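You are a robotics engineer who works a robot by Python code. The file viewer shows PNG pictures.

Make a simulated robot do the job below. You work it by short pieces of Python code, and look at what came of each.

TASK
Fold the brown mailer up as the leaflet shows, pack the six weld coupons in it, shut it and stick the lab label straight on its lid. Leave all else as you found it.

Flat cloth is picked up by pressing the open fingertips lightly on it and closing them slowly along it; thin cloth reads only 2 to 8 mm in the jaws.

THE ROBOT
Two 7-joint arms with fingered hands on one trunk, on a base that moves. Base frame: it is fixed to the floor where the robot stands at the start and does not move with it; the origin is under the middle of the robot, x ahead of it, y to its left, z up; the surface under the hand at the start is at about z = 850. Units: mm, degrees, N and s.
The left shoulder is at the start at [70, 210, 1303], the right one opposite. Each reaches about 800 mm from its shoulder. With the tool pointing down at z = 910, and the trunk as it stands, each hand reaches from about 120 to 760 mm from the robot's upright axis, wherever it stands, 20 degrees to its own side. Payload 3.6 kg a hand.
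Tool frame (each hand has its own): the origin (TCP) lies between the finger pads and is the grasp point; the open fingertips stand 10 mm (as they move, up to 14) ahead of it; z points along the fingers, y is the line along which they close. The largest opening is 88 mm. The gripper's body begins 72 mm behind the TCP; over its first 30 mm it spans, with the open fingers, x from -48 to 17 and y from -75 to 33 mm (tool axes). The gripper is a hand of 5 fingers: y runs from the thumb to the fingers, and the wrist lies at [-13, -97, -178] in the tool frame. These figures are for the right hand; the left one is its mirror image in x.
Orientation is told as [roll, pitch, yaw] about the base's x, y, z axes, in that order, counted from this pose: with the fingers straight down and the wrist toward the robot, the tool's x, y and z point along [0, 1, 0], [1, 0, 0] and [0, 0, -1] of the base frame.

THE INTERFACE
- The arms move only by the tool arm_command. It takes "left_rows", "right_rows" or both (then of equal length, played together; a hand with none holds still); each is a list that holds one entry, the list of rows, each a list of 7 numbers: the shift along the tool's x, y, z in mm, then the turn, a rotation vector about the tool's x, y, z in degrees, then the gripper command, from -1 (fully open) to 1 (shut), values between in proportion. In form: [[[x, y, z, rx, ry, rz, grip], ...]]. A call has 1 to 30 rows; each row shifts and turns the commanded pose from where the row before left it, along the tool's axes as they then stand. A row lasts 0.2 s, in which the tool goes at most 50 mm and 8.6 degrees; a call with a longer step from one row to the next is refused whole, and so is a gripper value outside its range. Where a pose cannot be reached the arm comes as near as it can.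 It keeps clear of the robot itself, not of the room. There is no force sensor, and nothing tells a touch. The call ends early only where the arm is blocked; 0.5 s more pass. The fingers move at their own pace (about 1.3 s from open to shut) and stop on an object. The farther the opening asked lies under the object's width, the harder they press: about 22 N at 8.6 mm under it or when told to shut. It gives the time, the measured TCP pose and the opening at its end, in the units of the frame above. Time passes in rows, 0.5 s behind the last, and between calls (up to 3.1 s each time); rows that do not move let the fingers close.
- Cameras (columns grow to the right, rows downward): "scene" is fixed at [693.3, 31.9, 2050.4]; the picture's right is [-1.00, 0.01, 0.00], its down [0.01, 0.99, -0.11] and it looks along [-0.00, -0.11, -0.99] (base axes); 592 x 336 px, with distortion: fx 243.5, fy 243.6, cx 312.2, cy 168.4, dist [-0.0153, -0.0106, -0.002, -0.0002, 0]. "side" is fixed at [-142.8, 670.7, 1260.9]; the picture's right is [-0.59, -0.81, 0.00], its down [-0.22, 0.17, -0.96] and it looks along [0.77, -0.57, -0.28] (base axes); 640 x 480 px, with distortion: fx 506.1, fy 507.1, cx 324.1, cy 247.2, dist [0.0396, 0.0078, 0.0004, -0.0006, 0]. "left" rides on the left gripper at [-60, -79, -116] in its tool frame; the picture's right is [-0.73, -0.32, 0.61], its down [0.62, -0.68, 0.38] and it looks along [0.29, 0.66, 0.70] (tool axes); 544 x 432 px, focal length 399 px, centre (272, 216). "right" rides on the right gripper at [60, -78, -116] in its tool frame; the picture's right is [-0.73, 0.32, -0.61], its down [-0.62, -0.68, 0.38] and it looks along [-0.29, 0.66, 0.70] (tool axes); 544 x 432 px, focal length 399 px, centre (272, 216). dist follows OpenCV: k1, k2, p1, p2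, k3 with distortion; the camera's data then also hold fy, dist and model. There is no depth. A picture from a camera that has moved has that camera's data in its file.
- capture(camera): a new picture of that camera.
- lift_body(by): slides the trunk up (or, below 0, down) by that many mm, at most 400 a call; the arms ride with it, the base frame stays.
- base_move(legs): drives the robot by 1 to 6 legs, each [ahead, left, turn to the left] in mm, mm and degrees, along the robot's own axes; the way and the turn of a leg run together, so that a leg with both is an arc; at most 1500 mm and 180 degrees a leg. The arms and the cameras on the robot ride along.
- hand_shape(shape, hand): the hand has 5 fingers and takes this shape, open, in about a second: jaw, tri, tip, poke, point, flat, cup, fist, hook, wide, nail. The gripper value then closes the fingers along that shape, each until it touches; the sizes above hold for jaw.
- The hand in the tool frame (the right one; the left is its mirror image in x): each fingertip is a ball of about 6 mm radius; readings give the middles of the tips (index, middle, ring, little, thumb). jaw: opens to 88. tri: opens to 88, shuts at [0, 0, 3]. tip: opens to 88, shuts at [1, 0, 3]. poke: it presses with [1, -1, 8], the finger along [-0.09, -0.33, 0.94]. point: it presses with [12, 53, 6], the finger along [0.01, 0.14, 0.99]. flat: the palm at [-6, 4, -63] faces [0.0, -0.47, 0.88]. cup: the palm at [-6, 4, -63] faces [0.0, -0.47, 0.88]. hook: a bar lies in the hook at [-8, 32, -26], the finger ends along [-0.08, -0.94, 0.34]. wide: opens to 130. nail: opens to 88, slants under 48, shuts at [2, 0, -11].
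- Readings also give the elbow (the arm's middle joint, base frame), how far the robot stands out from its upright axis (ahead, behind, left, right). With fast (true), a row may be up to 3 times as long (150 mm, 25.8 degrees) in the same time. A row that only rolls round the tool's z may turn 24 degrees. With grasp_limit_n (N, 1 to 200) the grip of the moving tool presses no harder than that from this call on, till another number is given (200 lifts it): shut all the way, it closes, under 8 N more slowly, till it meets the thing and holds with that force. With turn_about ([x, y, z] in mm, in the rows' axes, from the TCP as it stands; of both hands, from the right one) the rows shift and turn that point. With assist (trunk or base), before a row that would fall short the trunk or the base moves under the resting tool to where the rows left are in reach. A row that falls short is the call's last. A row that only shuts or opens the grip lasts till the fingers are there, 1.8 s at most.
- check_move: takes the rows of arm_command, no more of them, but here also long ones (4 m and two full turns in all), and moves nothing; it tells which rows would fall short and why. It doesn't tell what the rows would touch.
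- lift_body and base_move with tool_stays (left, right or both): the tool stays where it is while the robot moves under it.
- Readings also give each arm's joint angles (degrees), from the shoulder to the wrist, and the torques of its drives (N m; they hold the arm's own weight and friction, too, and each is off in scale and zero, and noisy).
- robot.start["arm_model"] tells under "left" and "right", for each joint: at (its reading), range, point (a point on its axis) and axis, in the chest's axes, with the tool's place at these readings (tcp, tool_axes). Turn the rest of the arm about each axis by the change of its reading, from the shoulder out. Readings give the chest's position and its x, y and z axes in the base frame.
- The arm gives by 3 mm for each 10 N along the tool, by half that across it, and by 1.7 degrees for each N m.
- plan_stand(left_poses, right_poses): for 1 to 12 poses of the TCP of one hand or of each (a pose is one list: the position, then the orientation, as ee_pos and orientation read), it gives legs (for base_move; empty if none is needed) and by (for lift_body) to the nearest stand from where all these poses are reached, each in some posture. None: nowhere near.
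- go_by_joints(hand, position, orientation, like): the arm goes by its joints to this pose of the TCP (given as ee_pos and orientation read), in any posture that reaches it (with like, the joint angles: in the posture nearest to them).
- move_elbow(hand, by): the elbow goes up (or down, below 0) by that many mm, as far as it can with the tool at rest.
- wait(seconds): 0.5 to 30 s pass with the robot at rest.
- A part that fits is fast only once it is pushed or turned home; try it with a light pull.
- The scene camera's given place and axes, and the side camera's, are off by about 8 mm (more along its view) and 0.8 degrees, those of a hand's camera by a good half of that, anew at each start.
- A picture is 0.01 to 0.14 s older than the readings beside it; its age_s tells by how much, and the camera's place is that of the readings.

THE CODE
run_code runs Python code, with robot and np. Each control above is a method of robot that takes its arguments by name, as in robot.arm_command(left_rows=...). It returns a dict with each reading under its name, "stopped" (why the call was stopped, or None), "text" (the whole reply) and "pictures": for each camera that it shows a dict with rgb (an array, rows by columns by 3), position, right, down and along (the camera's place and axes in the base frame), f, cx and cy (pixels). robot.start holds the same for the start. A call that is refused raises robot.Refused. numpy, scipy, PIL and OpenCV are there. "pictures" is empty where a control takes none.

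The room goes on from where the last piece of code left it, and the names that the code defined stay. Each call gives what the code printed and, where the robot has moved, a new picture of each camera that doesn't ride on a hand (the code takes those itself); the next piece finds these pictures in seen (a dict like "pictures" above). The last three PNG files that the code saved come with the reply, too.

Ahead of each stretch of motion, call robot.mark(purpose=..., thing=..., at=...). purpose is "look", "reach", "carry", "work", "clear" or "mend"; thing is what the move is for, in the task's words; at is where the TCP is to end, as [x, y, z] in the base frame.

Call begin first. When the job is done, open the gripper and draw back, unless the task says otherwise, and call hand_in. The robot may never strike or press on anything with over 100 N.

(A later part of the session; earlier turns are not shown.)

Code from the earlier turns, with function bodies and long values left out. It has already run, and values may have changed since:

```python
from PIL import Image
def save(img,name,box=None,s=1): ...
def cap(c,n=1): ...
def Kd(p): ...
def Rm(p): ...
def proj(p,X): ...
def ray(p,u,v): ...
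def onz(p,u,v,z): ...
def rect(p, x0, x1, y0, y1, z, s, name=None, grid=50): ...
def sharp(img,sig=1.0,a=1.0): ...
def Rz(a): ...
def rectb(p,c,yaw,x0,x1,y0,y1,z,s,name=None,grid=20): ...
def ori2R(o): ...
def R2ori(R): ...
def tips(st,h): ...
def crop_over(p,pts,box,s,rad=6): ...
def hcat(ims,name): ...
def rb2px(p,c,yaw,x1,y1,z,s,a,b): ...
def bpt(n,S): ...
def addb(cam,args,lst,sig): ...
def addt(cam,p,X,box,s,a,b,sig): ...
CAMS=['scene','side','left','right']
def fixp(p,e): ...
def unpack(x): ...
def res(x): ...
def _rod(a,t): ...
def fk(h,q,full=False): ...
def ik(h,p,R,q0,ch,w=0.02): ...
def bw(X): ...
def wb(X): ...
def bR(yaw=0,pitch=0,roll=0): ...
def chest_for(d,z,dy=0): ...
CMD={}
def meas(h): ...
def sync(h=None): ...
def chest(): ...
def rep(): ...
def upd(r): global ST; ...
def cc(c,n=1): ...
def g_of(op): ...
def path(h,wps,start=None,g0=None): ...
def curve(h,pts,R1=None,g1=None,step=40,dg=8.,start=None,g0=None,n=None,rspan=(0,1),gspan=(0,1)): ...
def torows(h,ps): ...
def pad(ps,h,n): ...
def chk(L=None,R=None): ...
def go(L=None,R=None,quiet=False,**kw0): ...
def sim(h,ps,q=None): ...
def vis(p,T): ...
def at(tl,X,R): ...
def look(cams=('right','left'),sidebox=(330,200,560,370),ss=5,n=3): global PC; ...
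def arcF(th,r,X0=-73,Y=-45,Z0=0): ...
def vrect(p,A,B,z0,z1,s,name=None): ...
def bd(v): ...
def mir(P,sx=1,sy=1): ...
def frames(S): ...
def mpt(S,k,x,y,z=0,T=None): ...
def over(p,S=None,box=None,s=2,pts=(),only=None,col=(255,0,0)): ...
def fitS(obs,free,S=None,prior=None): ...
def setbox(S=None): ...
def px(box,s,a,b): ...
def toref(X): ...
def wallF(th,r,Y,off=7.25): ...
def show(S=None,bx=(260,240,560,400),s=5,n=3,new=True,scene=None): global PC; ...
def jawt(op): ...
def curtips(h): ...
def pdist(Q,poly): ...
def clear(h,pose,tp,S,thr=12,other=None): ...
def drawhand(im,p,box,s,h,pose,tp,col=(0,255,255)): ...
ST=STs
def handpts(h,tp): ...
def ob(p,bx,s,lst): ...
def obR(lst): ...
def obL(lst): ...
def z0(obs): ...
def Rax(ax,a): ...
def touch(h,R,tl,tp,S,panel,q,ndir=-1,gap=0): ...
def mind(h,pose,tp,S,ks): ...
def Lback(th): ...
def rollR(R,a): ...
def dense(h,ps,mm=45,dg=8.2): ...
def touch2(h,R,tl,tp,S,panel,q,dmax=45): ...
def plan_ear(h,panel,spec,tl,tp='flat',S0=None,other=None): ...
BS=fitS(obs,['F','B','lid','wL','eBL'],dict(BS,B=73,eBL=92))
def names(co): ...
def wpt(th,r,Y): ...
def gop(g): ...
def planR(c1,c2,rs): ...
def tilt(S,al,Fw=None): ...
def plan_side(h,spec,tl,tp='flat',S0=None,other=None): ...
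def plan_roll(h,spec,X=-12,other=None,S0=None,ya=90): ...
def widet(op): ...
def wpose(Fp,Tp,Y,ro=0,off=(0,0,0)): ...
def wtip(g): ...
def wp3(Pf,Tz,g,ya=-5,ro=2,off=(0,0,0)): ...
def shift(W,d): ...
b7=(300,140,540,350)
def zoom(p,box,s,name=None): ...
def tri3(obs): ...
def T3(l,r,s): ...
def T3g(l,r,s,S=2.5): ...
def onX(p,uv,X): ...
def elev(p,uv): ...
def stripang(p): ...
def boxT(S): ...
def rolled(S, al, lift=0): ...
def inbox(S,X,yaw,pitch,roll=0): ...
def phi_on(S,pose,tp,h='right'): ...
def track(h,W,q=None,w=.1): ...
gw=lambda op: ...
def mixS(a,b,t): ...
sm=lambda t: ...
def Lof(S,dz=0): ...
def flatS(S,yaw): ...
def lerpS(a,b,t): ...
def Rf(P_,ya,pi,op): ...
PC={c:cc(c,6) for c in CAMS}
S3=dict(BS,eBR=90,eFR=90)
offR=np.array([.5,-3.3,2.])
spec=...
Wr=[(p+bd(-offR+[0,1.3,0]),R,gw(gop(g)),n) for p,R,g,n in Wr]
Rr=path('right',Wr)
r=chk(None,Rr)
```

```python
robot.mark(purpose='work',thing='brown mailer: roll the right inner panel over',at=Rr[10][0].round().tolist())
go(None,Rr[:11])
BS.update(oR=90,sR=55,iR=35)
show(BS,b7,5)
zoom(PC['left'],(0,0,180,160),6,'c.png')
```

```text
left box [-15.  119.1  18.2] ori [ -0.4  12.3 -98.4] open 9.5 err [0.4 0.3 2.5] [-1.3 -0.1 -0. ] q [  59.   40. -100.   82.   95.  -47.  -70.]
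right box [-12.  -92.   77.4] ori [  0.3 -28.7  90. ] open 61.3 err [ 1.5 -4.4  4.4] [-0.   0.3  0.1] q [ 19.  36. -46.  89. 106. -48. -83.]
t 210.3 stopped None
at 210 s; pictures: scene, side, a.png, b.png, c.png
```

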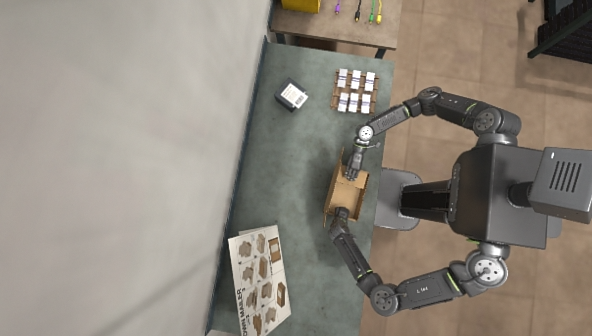

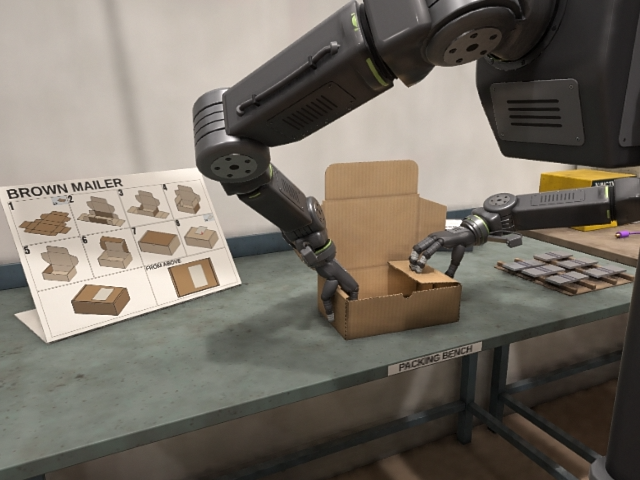

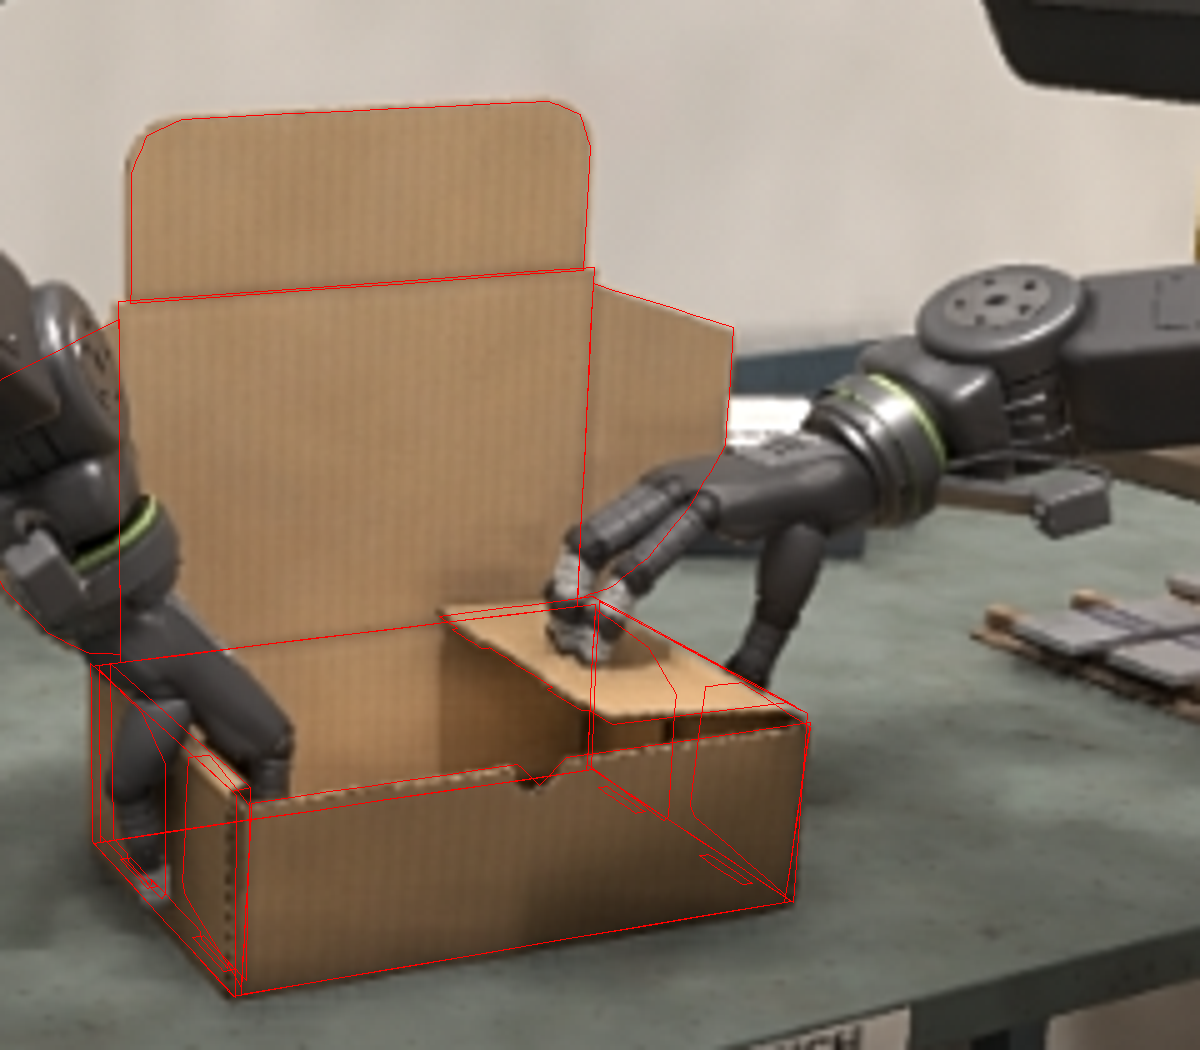

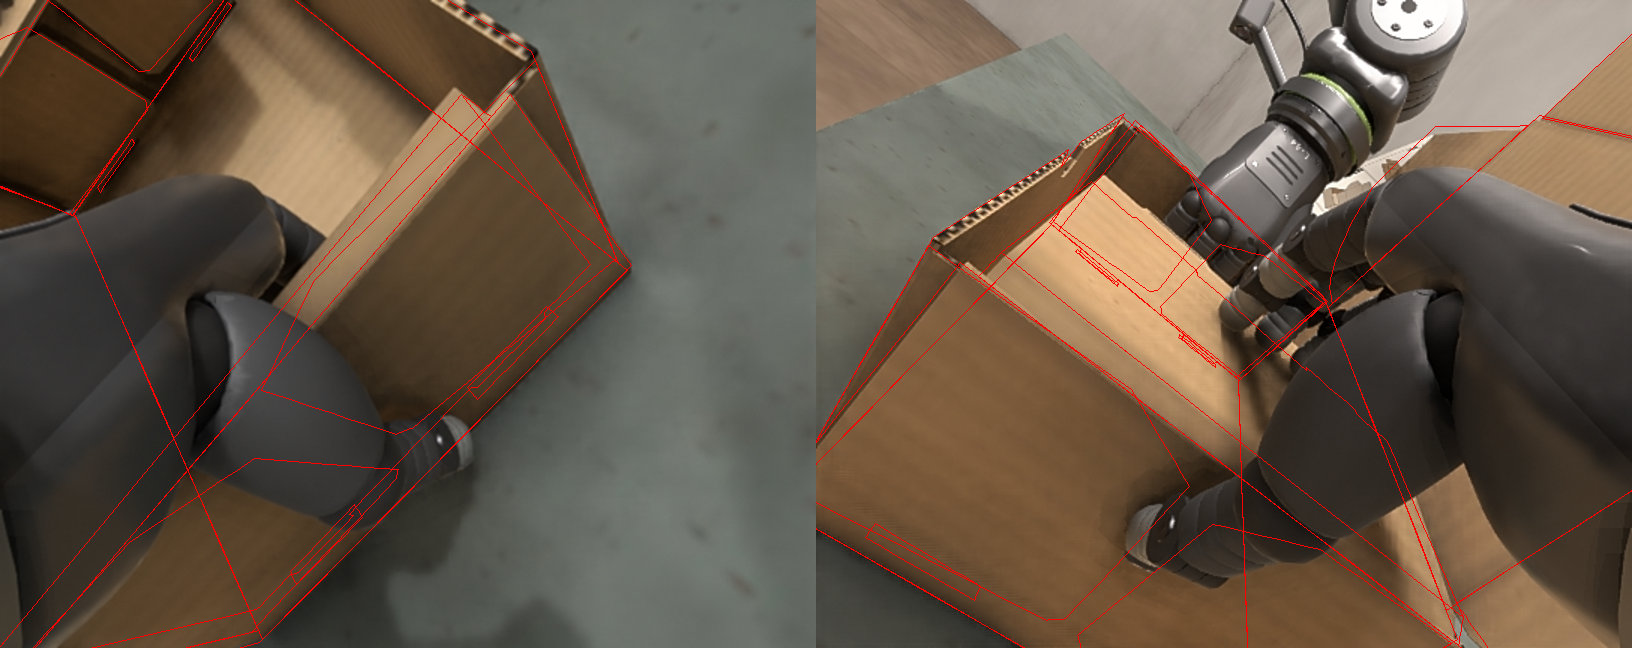

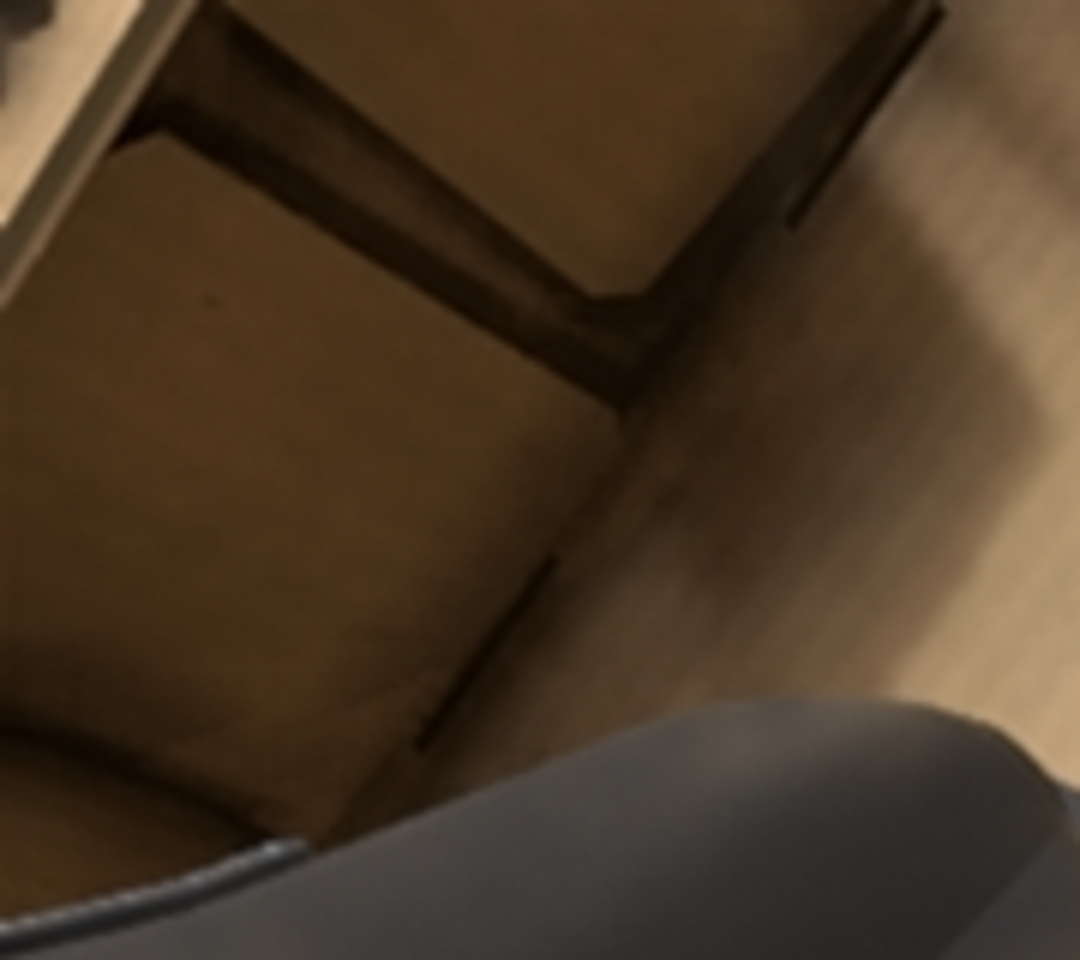

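```python
R2=shift(Rr[11:],(-.5,1,-2))
offR=np.array([1.2,-4.3,3.8])
R2+=path('right',[(bw(np.array([-14,-111,28])-offR),bR(90,-2),gw(20),-3),(bw(np.array([-14,-113.5,20])-offR),None,gw(15),-3)],start=R2[-1][:2],g0=R2[-1][2])
r=chk(None,R2)
if 'every row' in r['text']:
    robot.mark(purpose='work',thing='brown mailer: roll the right inner panel down',at=R2[-1][0].round().tolist())
    go(None,R2)
    print('R tips',[wb(t).round(1) for t in tips(ST,'right')])
    BS.update(oR=90,sR=85,iR=91)
    show(BS,b7,5)
    zoom(PC['left'],(0,0,180,160),6,'c.png')
```

```text
14 rows: every row is in reach
right fingertips at the last pose, as now bent (base frame): [[505.0, -62.0, 866.0], [519.0, -63.0, 867.0], [531.0, -70.0, 870.0], [544.0, -73.0, 881.0], [490.0, -131.0, 865.0]]
left box [-15.4 119.   18.2] ori [ -0.5  12.4 -98.4] open 9.5 err [0.  0.2 2.5] [-1.2 -0.  -0. ] q [  59.   39. -100.   82.   95.  -47.  -70.]
right box [ -15.8 -108.4   25.4] ori [ 0.1 -2.5 90. ] open 24.1 err [-0.6  0.8  9.2] [ 0.5  0.1 -0. ] q [ 28.  35. -61.  90.  73. -49. -51.]
t 213.9 stopped None
R tips [array([-21.5, -91. ,  24.1]), array([ -6.1, -90.7,  22.4]), array([  6.7, -90.4,  26.5]), array([ 20., -93.,  36.]), array([ -15.6, -121. ,   23.3])]
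at 215 s; pictures: scene, side, a.png, b.png, c.png
```

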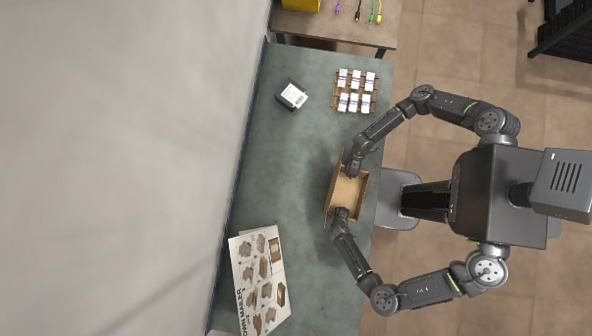

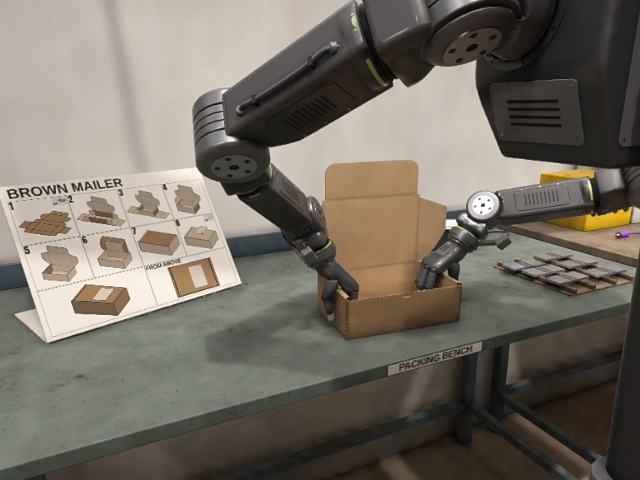

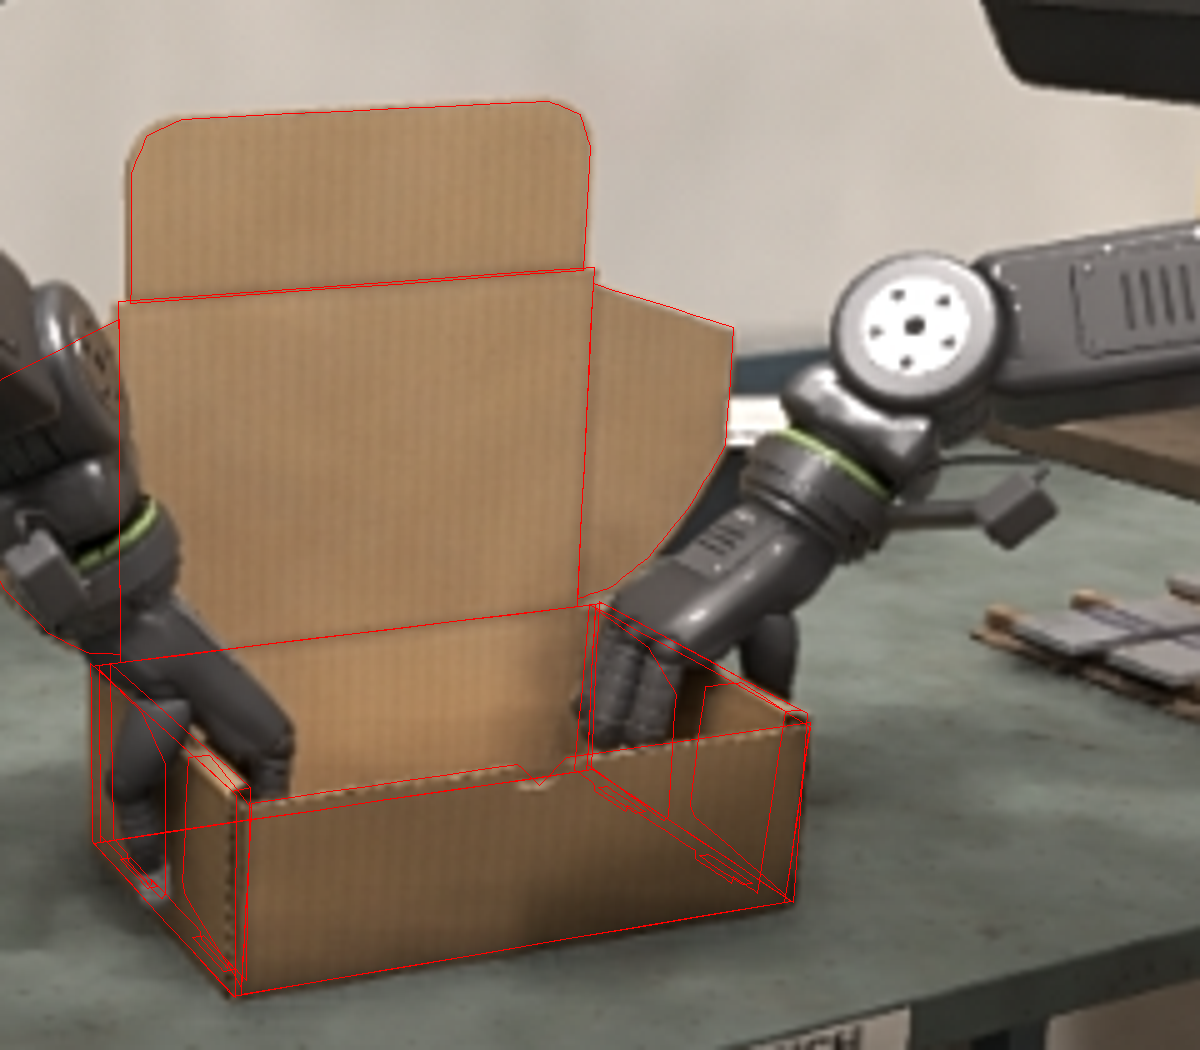

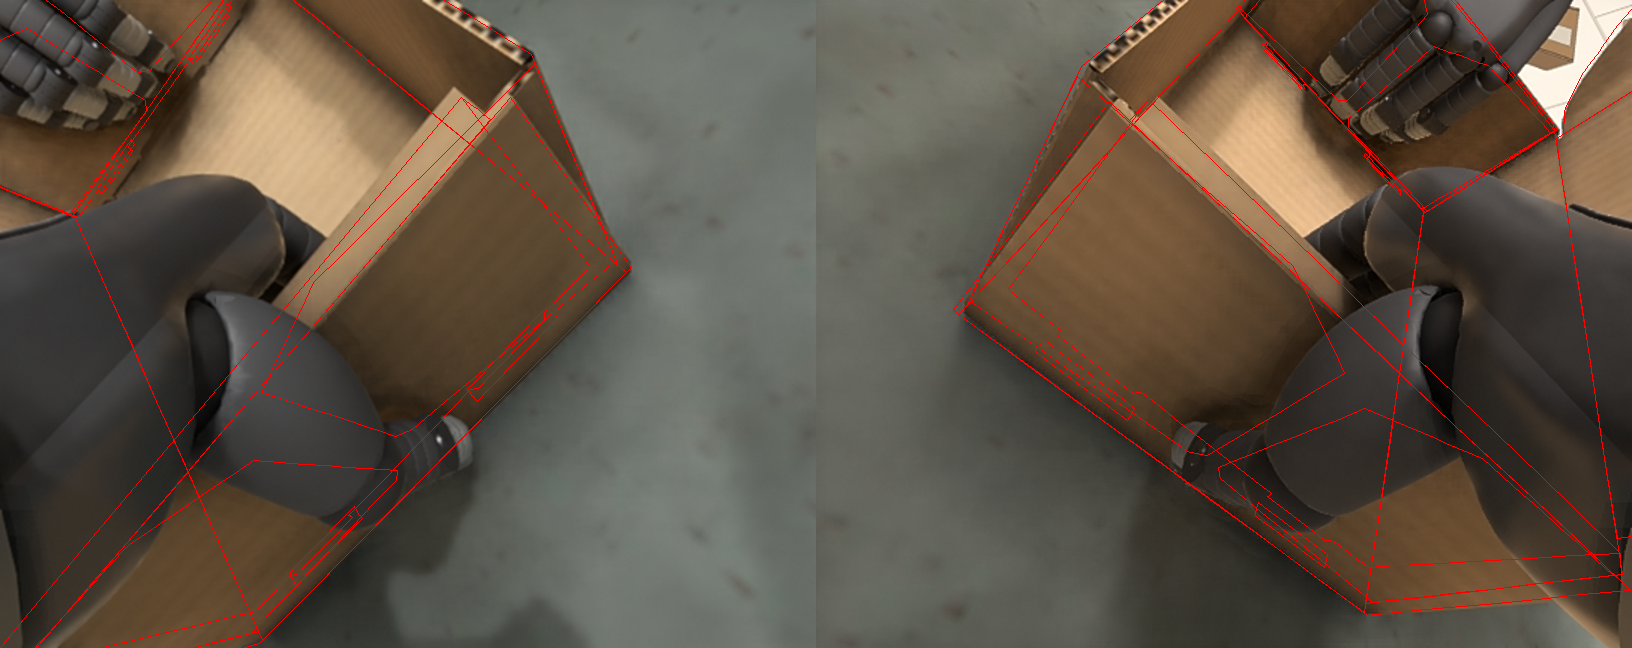

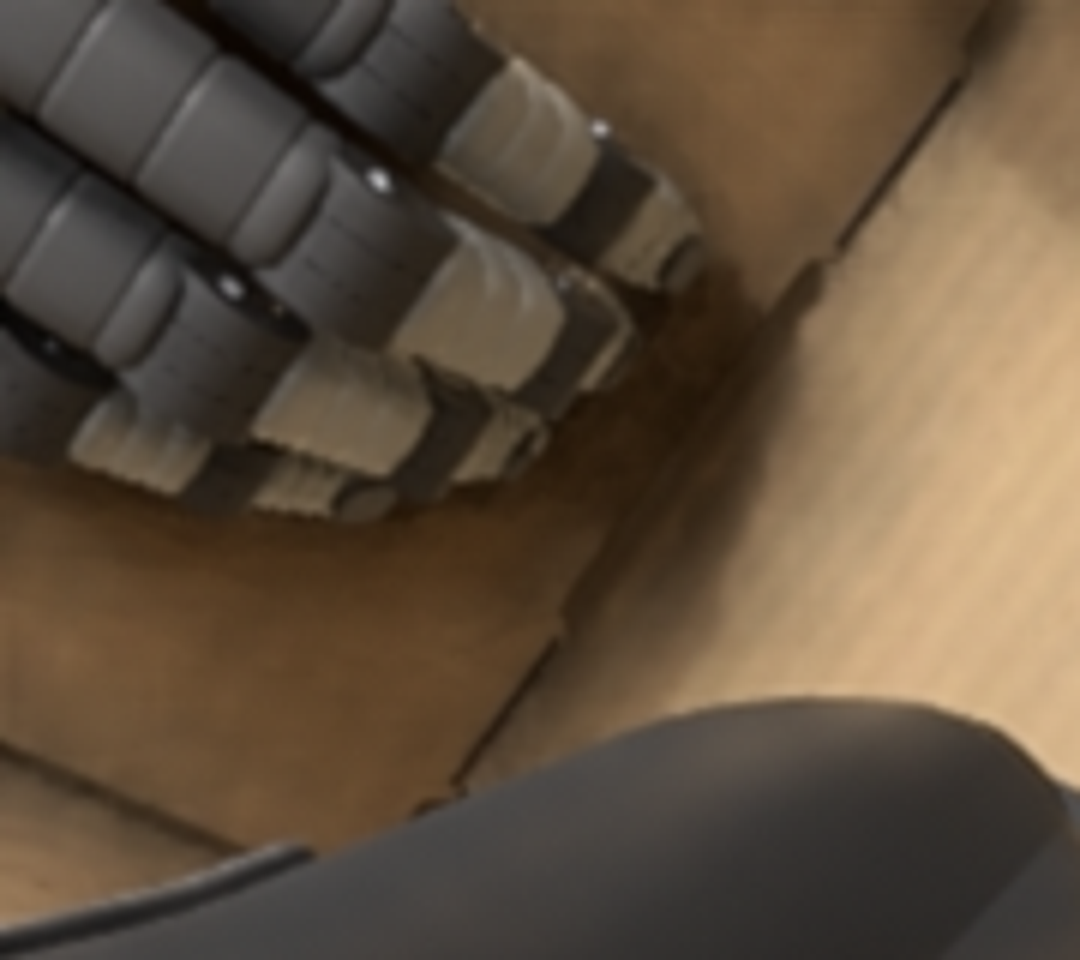

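```python
pc=wb(CMD['right'][0]); print(pc)
R2=path('right',[(bw(pc+[0,0,9]),None,gw(13),-4),(bw(pc+[0,-1.5,9]),None,gw(8),-3)])
robot.mark(purpose='work',thing='brown mailer: slide the right tabs into their slots',at=R2[-1][0].round().tolist())
go(None,R2)
print('R tips',[wb(t).round(1) for t in tips(ST,'right')])
BS.update(oR=90,sR=90,iR=90)
show(BS,b7,5)
zoom(PC['left'],(0,0,180,160),6,'c.png')
```

```text
[ -15.2 -109.2   16.2]
left box [-15.1 118.7  18.2] ori [ -0.5  12.4 -98.4] open 9.5 err [ 0.3 -0.   2.5] [-1.2 -0.  -0. ] q [  60.   40. -100.   82.   95.  -47.  -70.]
right box [ -15.5 -114.9   25.7] ori [ 0.3 -2.  90.1] open 12.1 err [-0.3 -4.2  0.5] [-0.   0.3  0.1] q [ 28.  36. -61.  91.  73. -50. -51.]
t 217.3 stopped None
R tips [array([ -20.4, -104.9,   22.9]), array([  -6. , -103.5,   23.1]), array([   7.1, -102.1,   26.6]), array([  20.9, -104.2,   36. ]), array([ -15.5, -122.9,   22.8])]
at 217 s; pictures: scene, side, a.png, b.png, c.png
```

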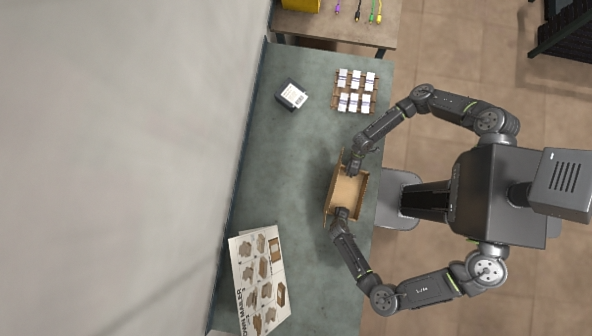

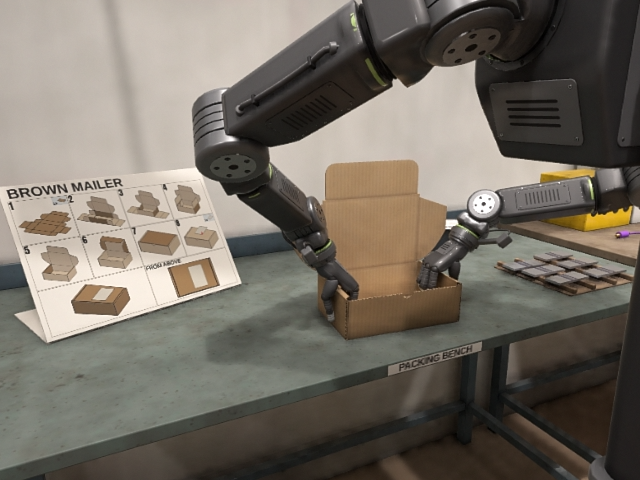

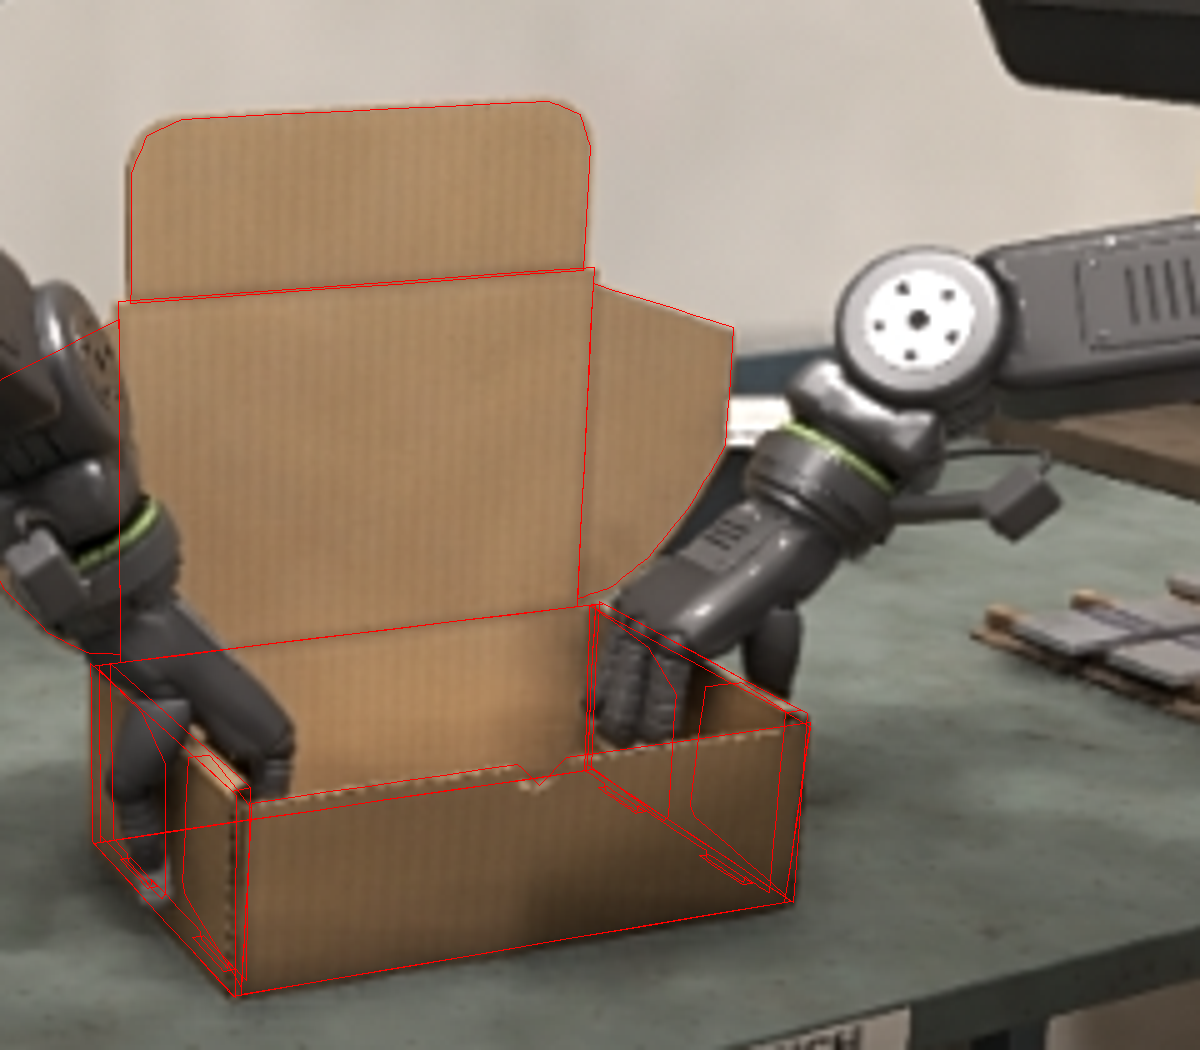

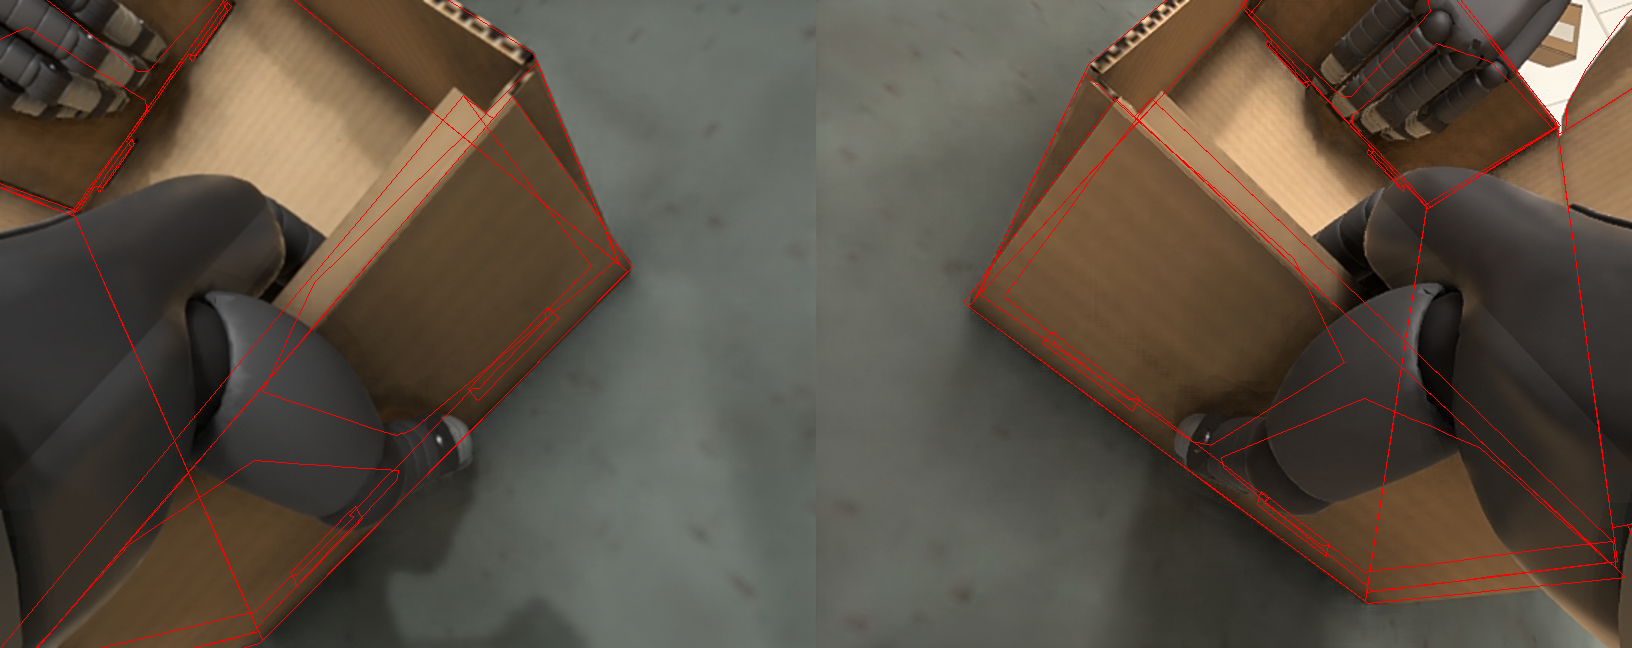

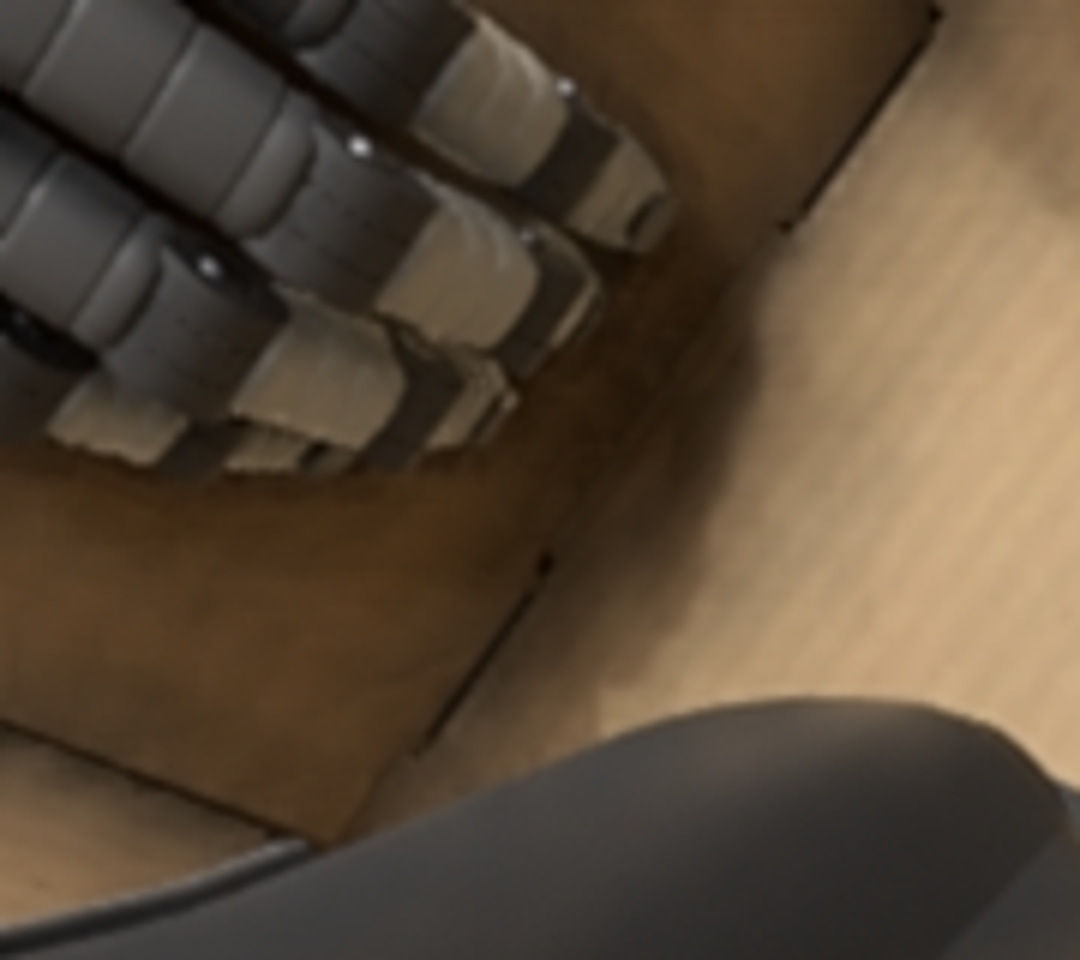

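```python
PC={c:cc(c,8) for c in CAMS}
def enh(p,box,s,gam=.6):
    im=zoom(p,box,s); a=np.array(im)/255.; return Image.fromarray((255*a**gam).astype(np.uint8))
enh(PC['right'],(275,0,425,150),8).save('a.png'); enh(PC['left'],(40,0,180,150),8).save('b.png')
hcat([zoom(PC['left'],(280,25,370,110),9),zoom(PC['right'],(170,25,260,110),9)],'c.png')
```

```text
at 217 s; pictures: a.png, b.png, c.png
```

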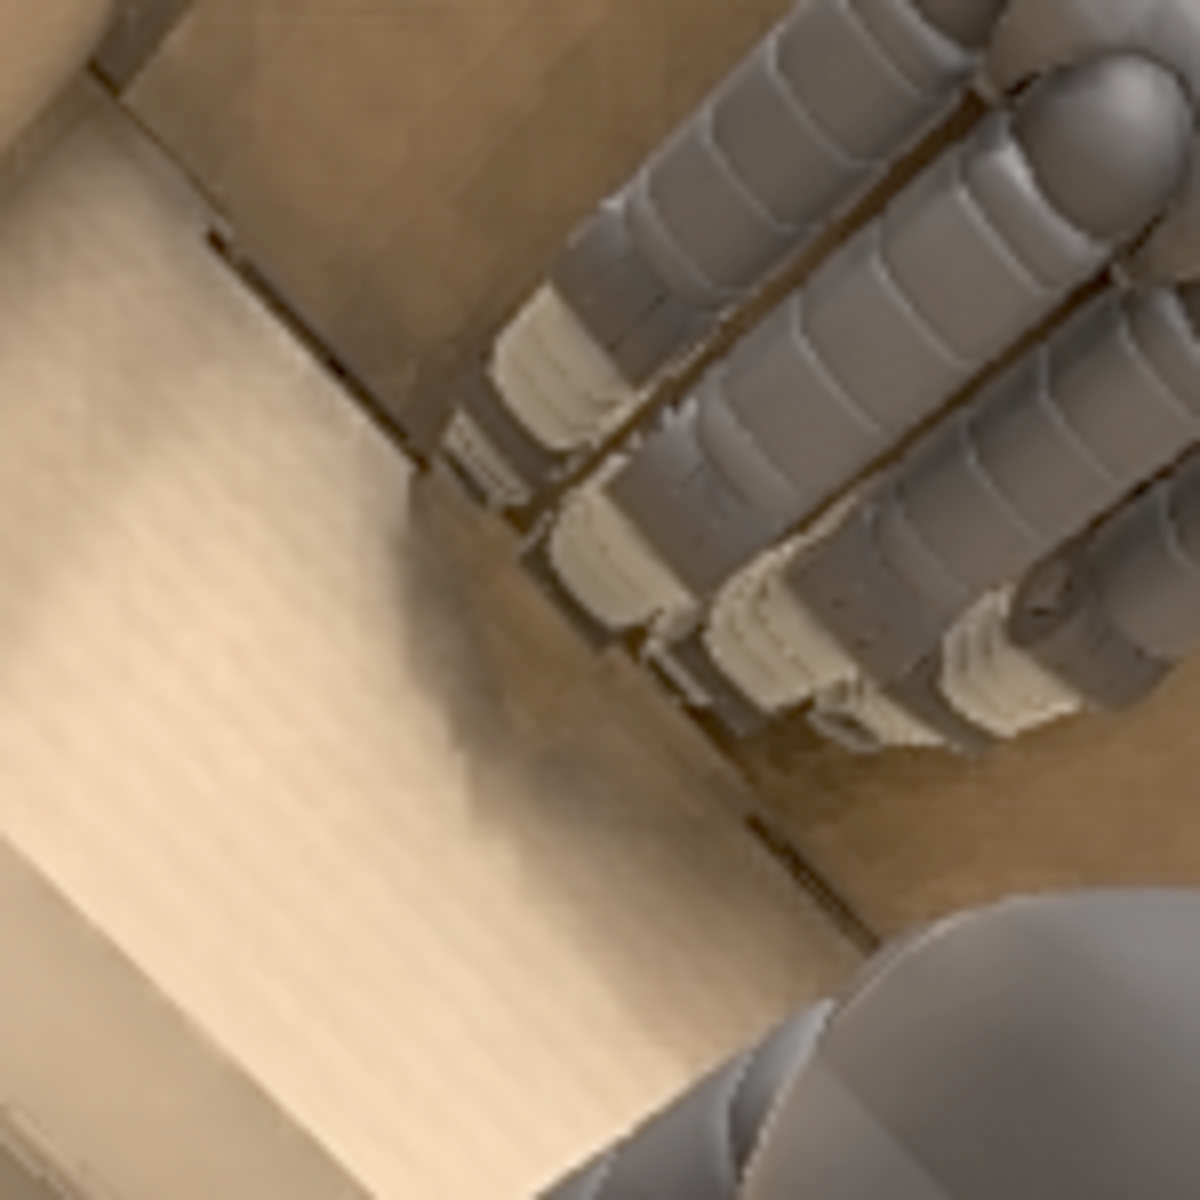

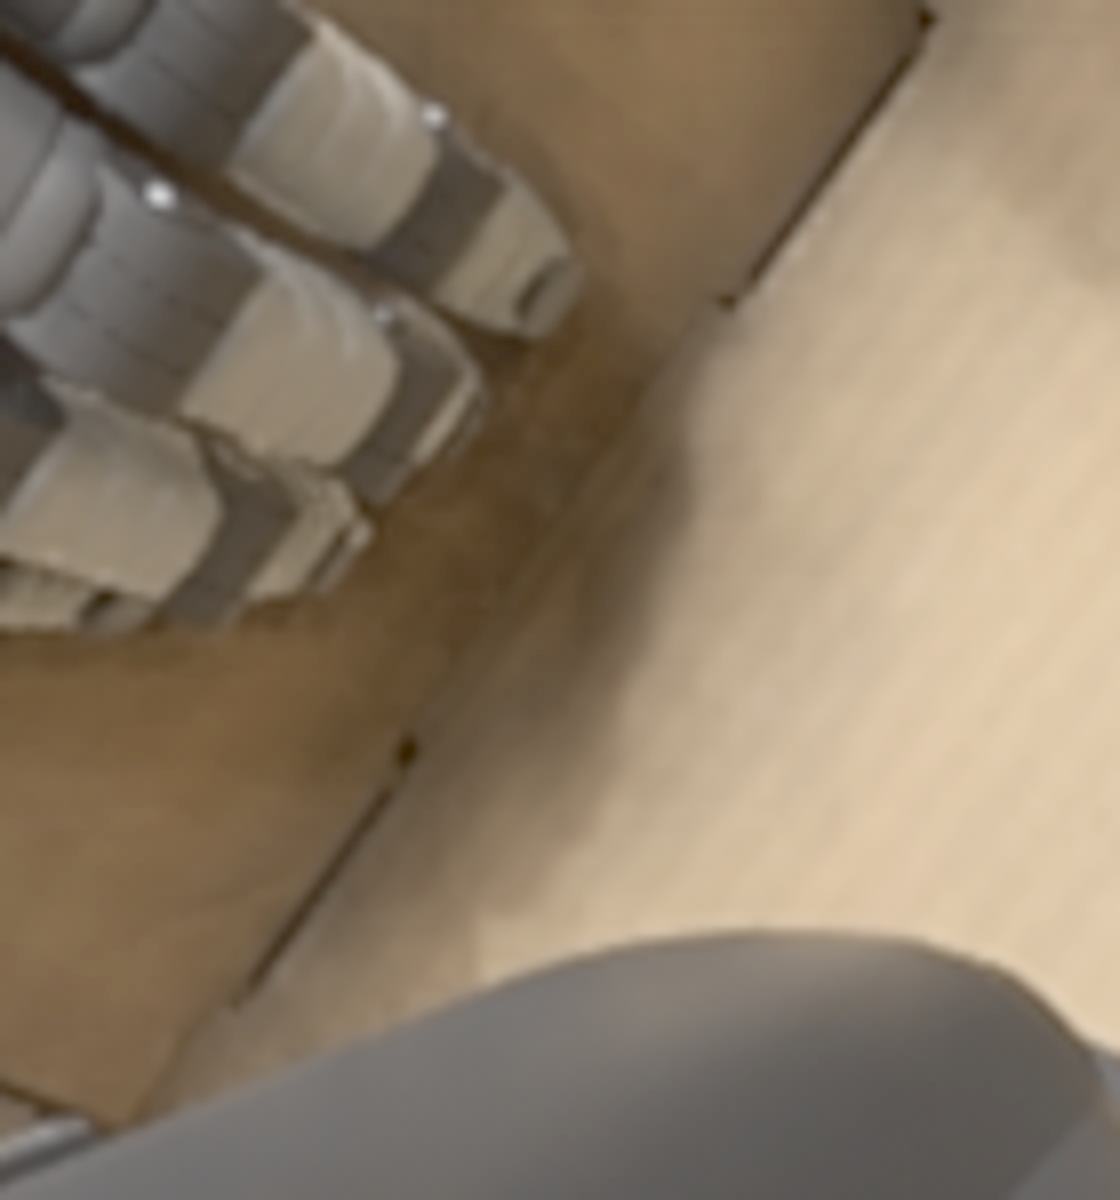

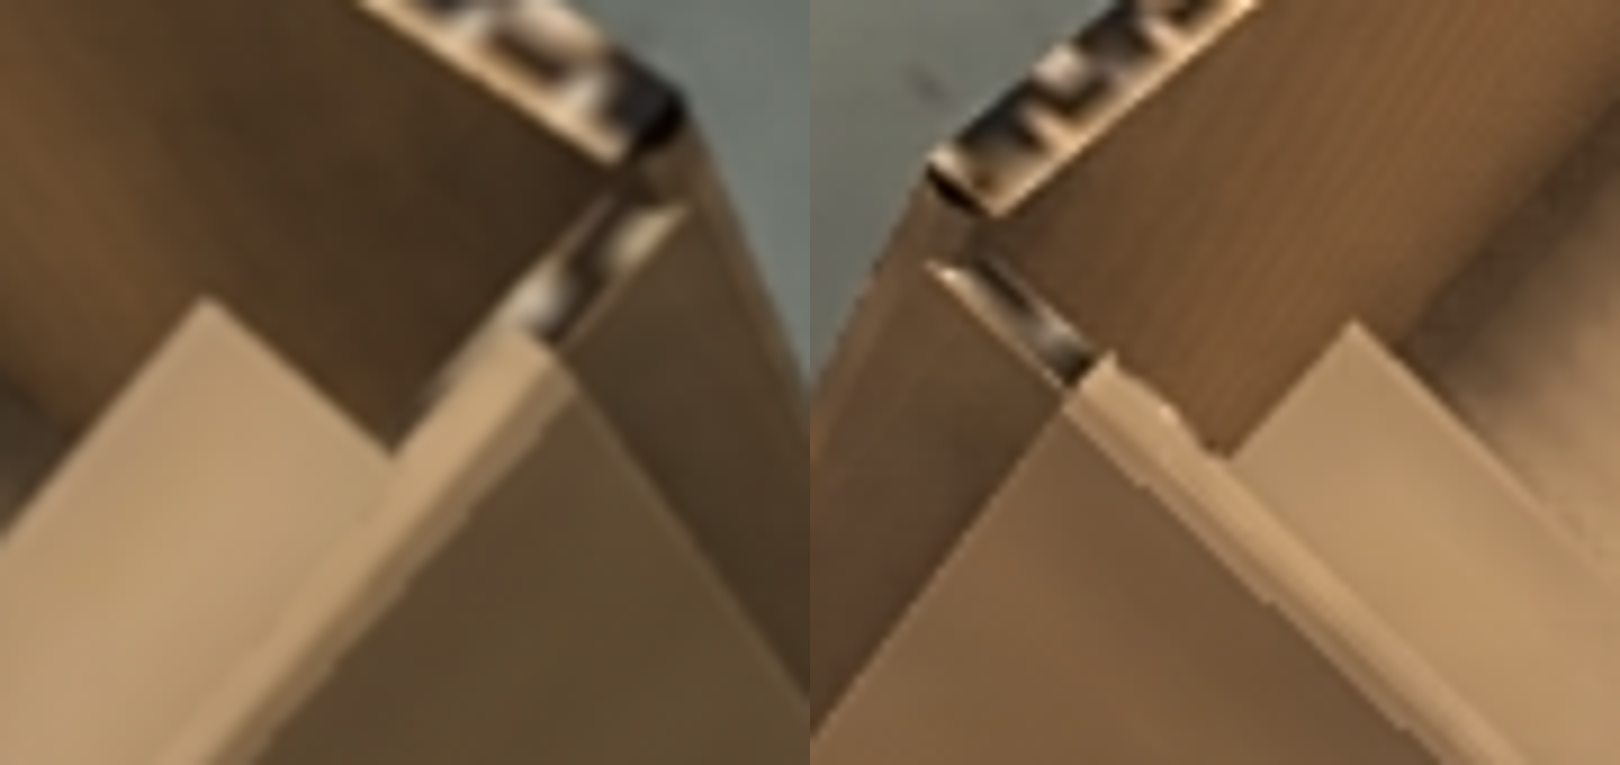

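```python
Rr=path('right',[(bw((-15,-111.2,14)),None,gw(17),-3),(bw((-15,-111.2,3.5)),None,None,-4),(None,None,gw(30),-2),(bw((-15,-110,14)),None,None,-2),(bw((-15,-108,45)),None,gw(36),-2)])
Ll=path('left',[(bw((-16,118.5,20)),bR(-93,4),g_of(20),-2),(bw((-16.5,118,17)),bR(-90,-2),None,-2),(bw((-16.5,118,6.5)),None,None,-3),(None,None,g_of(30),-2),(bw((-16.5,117,18)),None,None,-2),(bw((-16.5,115,48)),None,g_of(36),-2)])
r=chk(Ll,Rr)
if 'every row' in r['text']:
    robot.mark(purpose='work',thing='brown mailer: press both side walls home',at=Rr[6][0].round().tolist())
    go(Ll[:7],Rr[:7])
    robot.mark(purpose='clear',thing='brown mailer',at=Rr[-1][0].round().tolist())
    go(Ll[7:],Rr[7:])
    show(BS,b7,5)
    hcat([enh(PC['left'],(40,0,200,170),5),enh(PC['right'],(275,0,445,170),5)],'c.png')
```

```text
13 rows: every row is in reach
left fingertips at the last pose, as now bent (base frame): [[554.0, 111.0, 896.0], [567.0, 108.0, 897.0], [581.0, 106.0, 898.0], [594.0, 103.0, 909.0], [563.0, 126.0, 898.0]]
right fingertips at the last pose, as now bent (base frame): [[498.0, -86.0, 895.0], [512.0, -89.0, 896.0], [526.0, -91.0, 899.0], [538.0, -97.0, 908.0], [498.0, -104.0, 895.0]]
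left box [-15.7 116.4  13.9] ori [  0.9  -1.9 -90.1] open 19.7 err [ 0.8 -1.6  7.4] [ 0.1 -0.9 -0.1] q [ 50.  43. -89.  77. 112. -44. -86.]
right box [ -15.  -112.4   13.4] ori [-0.7 -2.1 90.2] open 16.9 err [ 0.  -1.2  9.9] [ 0.1 -0.7  0.2] q [ 28.  34. -61.  88.  73. -48. -54.]
t 219.4 stopped None
left box [-16.6 113.7  49.1] ori [ -0.1  -1.9 -89.9] open 33.7 err [-0.1 -1.3  1.1] [0.1 0.1 0.1] q [ 54.  47. -91.  85. 110. -44. -79.]
right box [ -14.4 -111.    46.6] ori [ 0.3 -2.1 90. ] open 36.8 err [ 0.6 -3.   1.6] [ 0.1  0.3 -0. ] q [ 29.  37. -60.  95.  72. -51. -47.]
t 222.3 stopped None
at 222 s; pictures: scene, side, a.png, b.png, c.png
```

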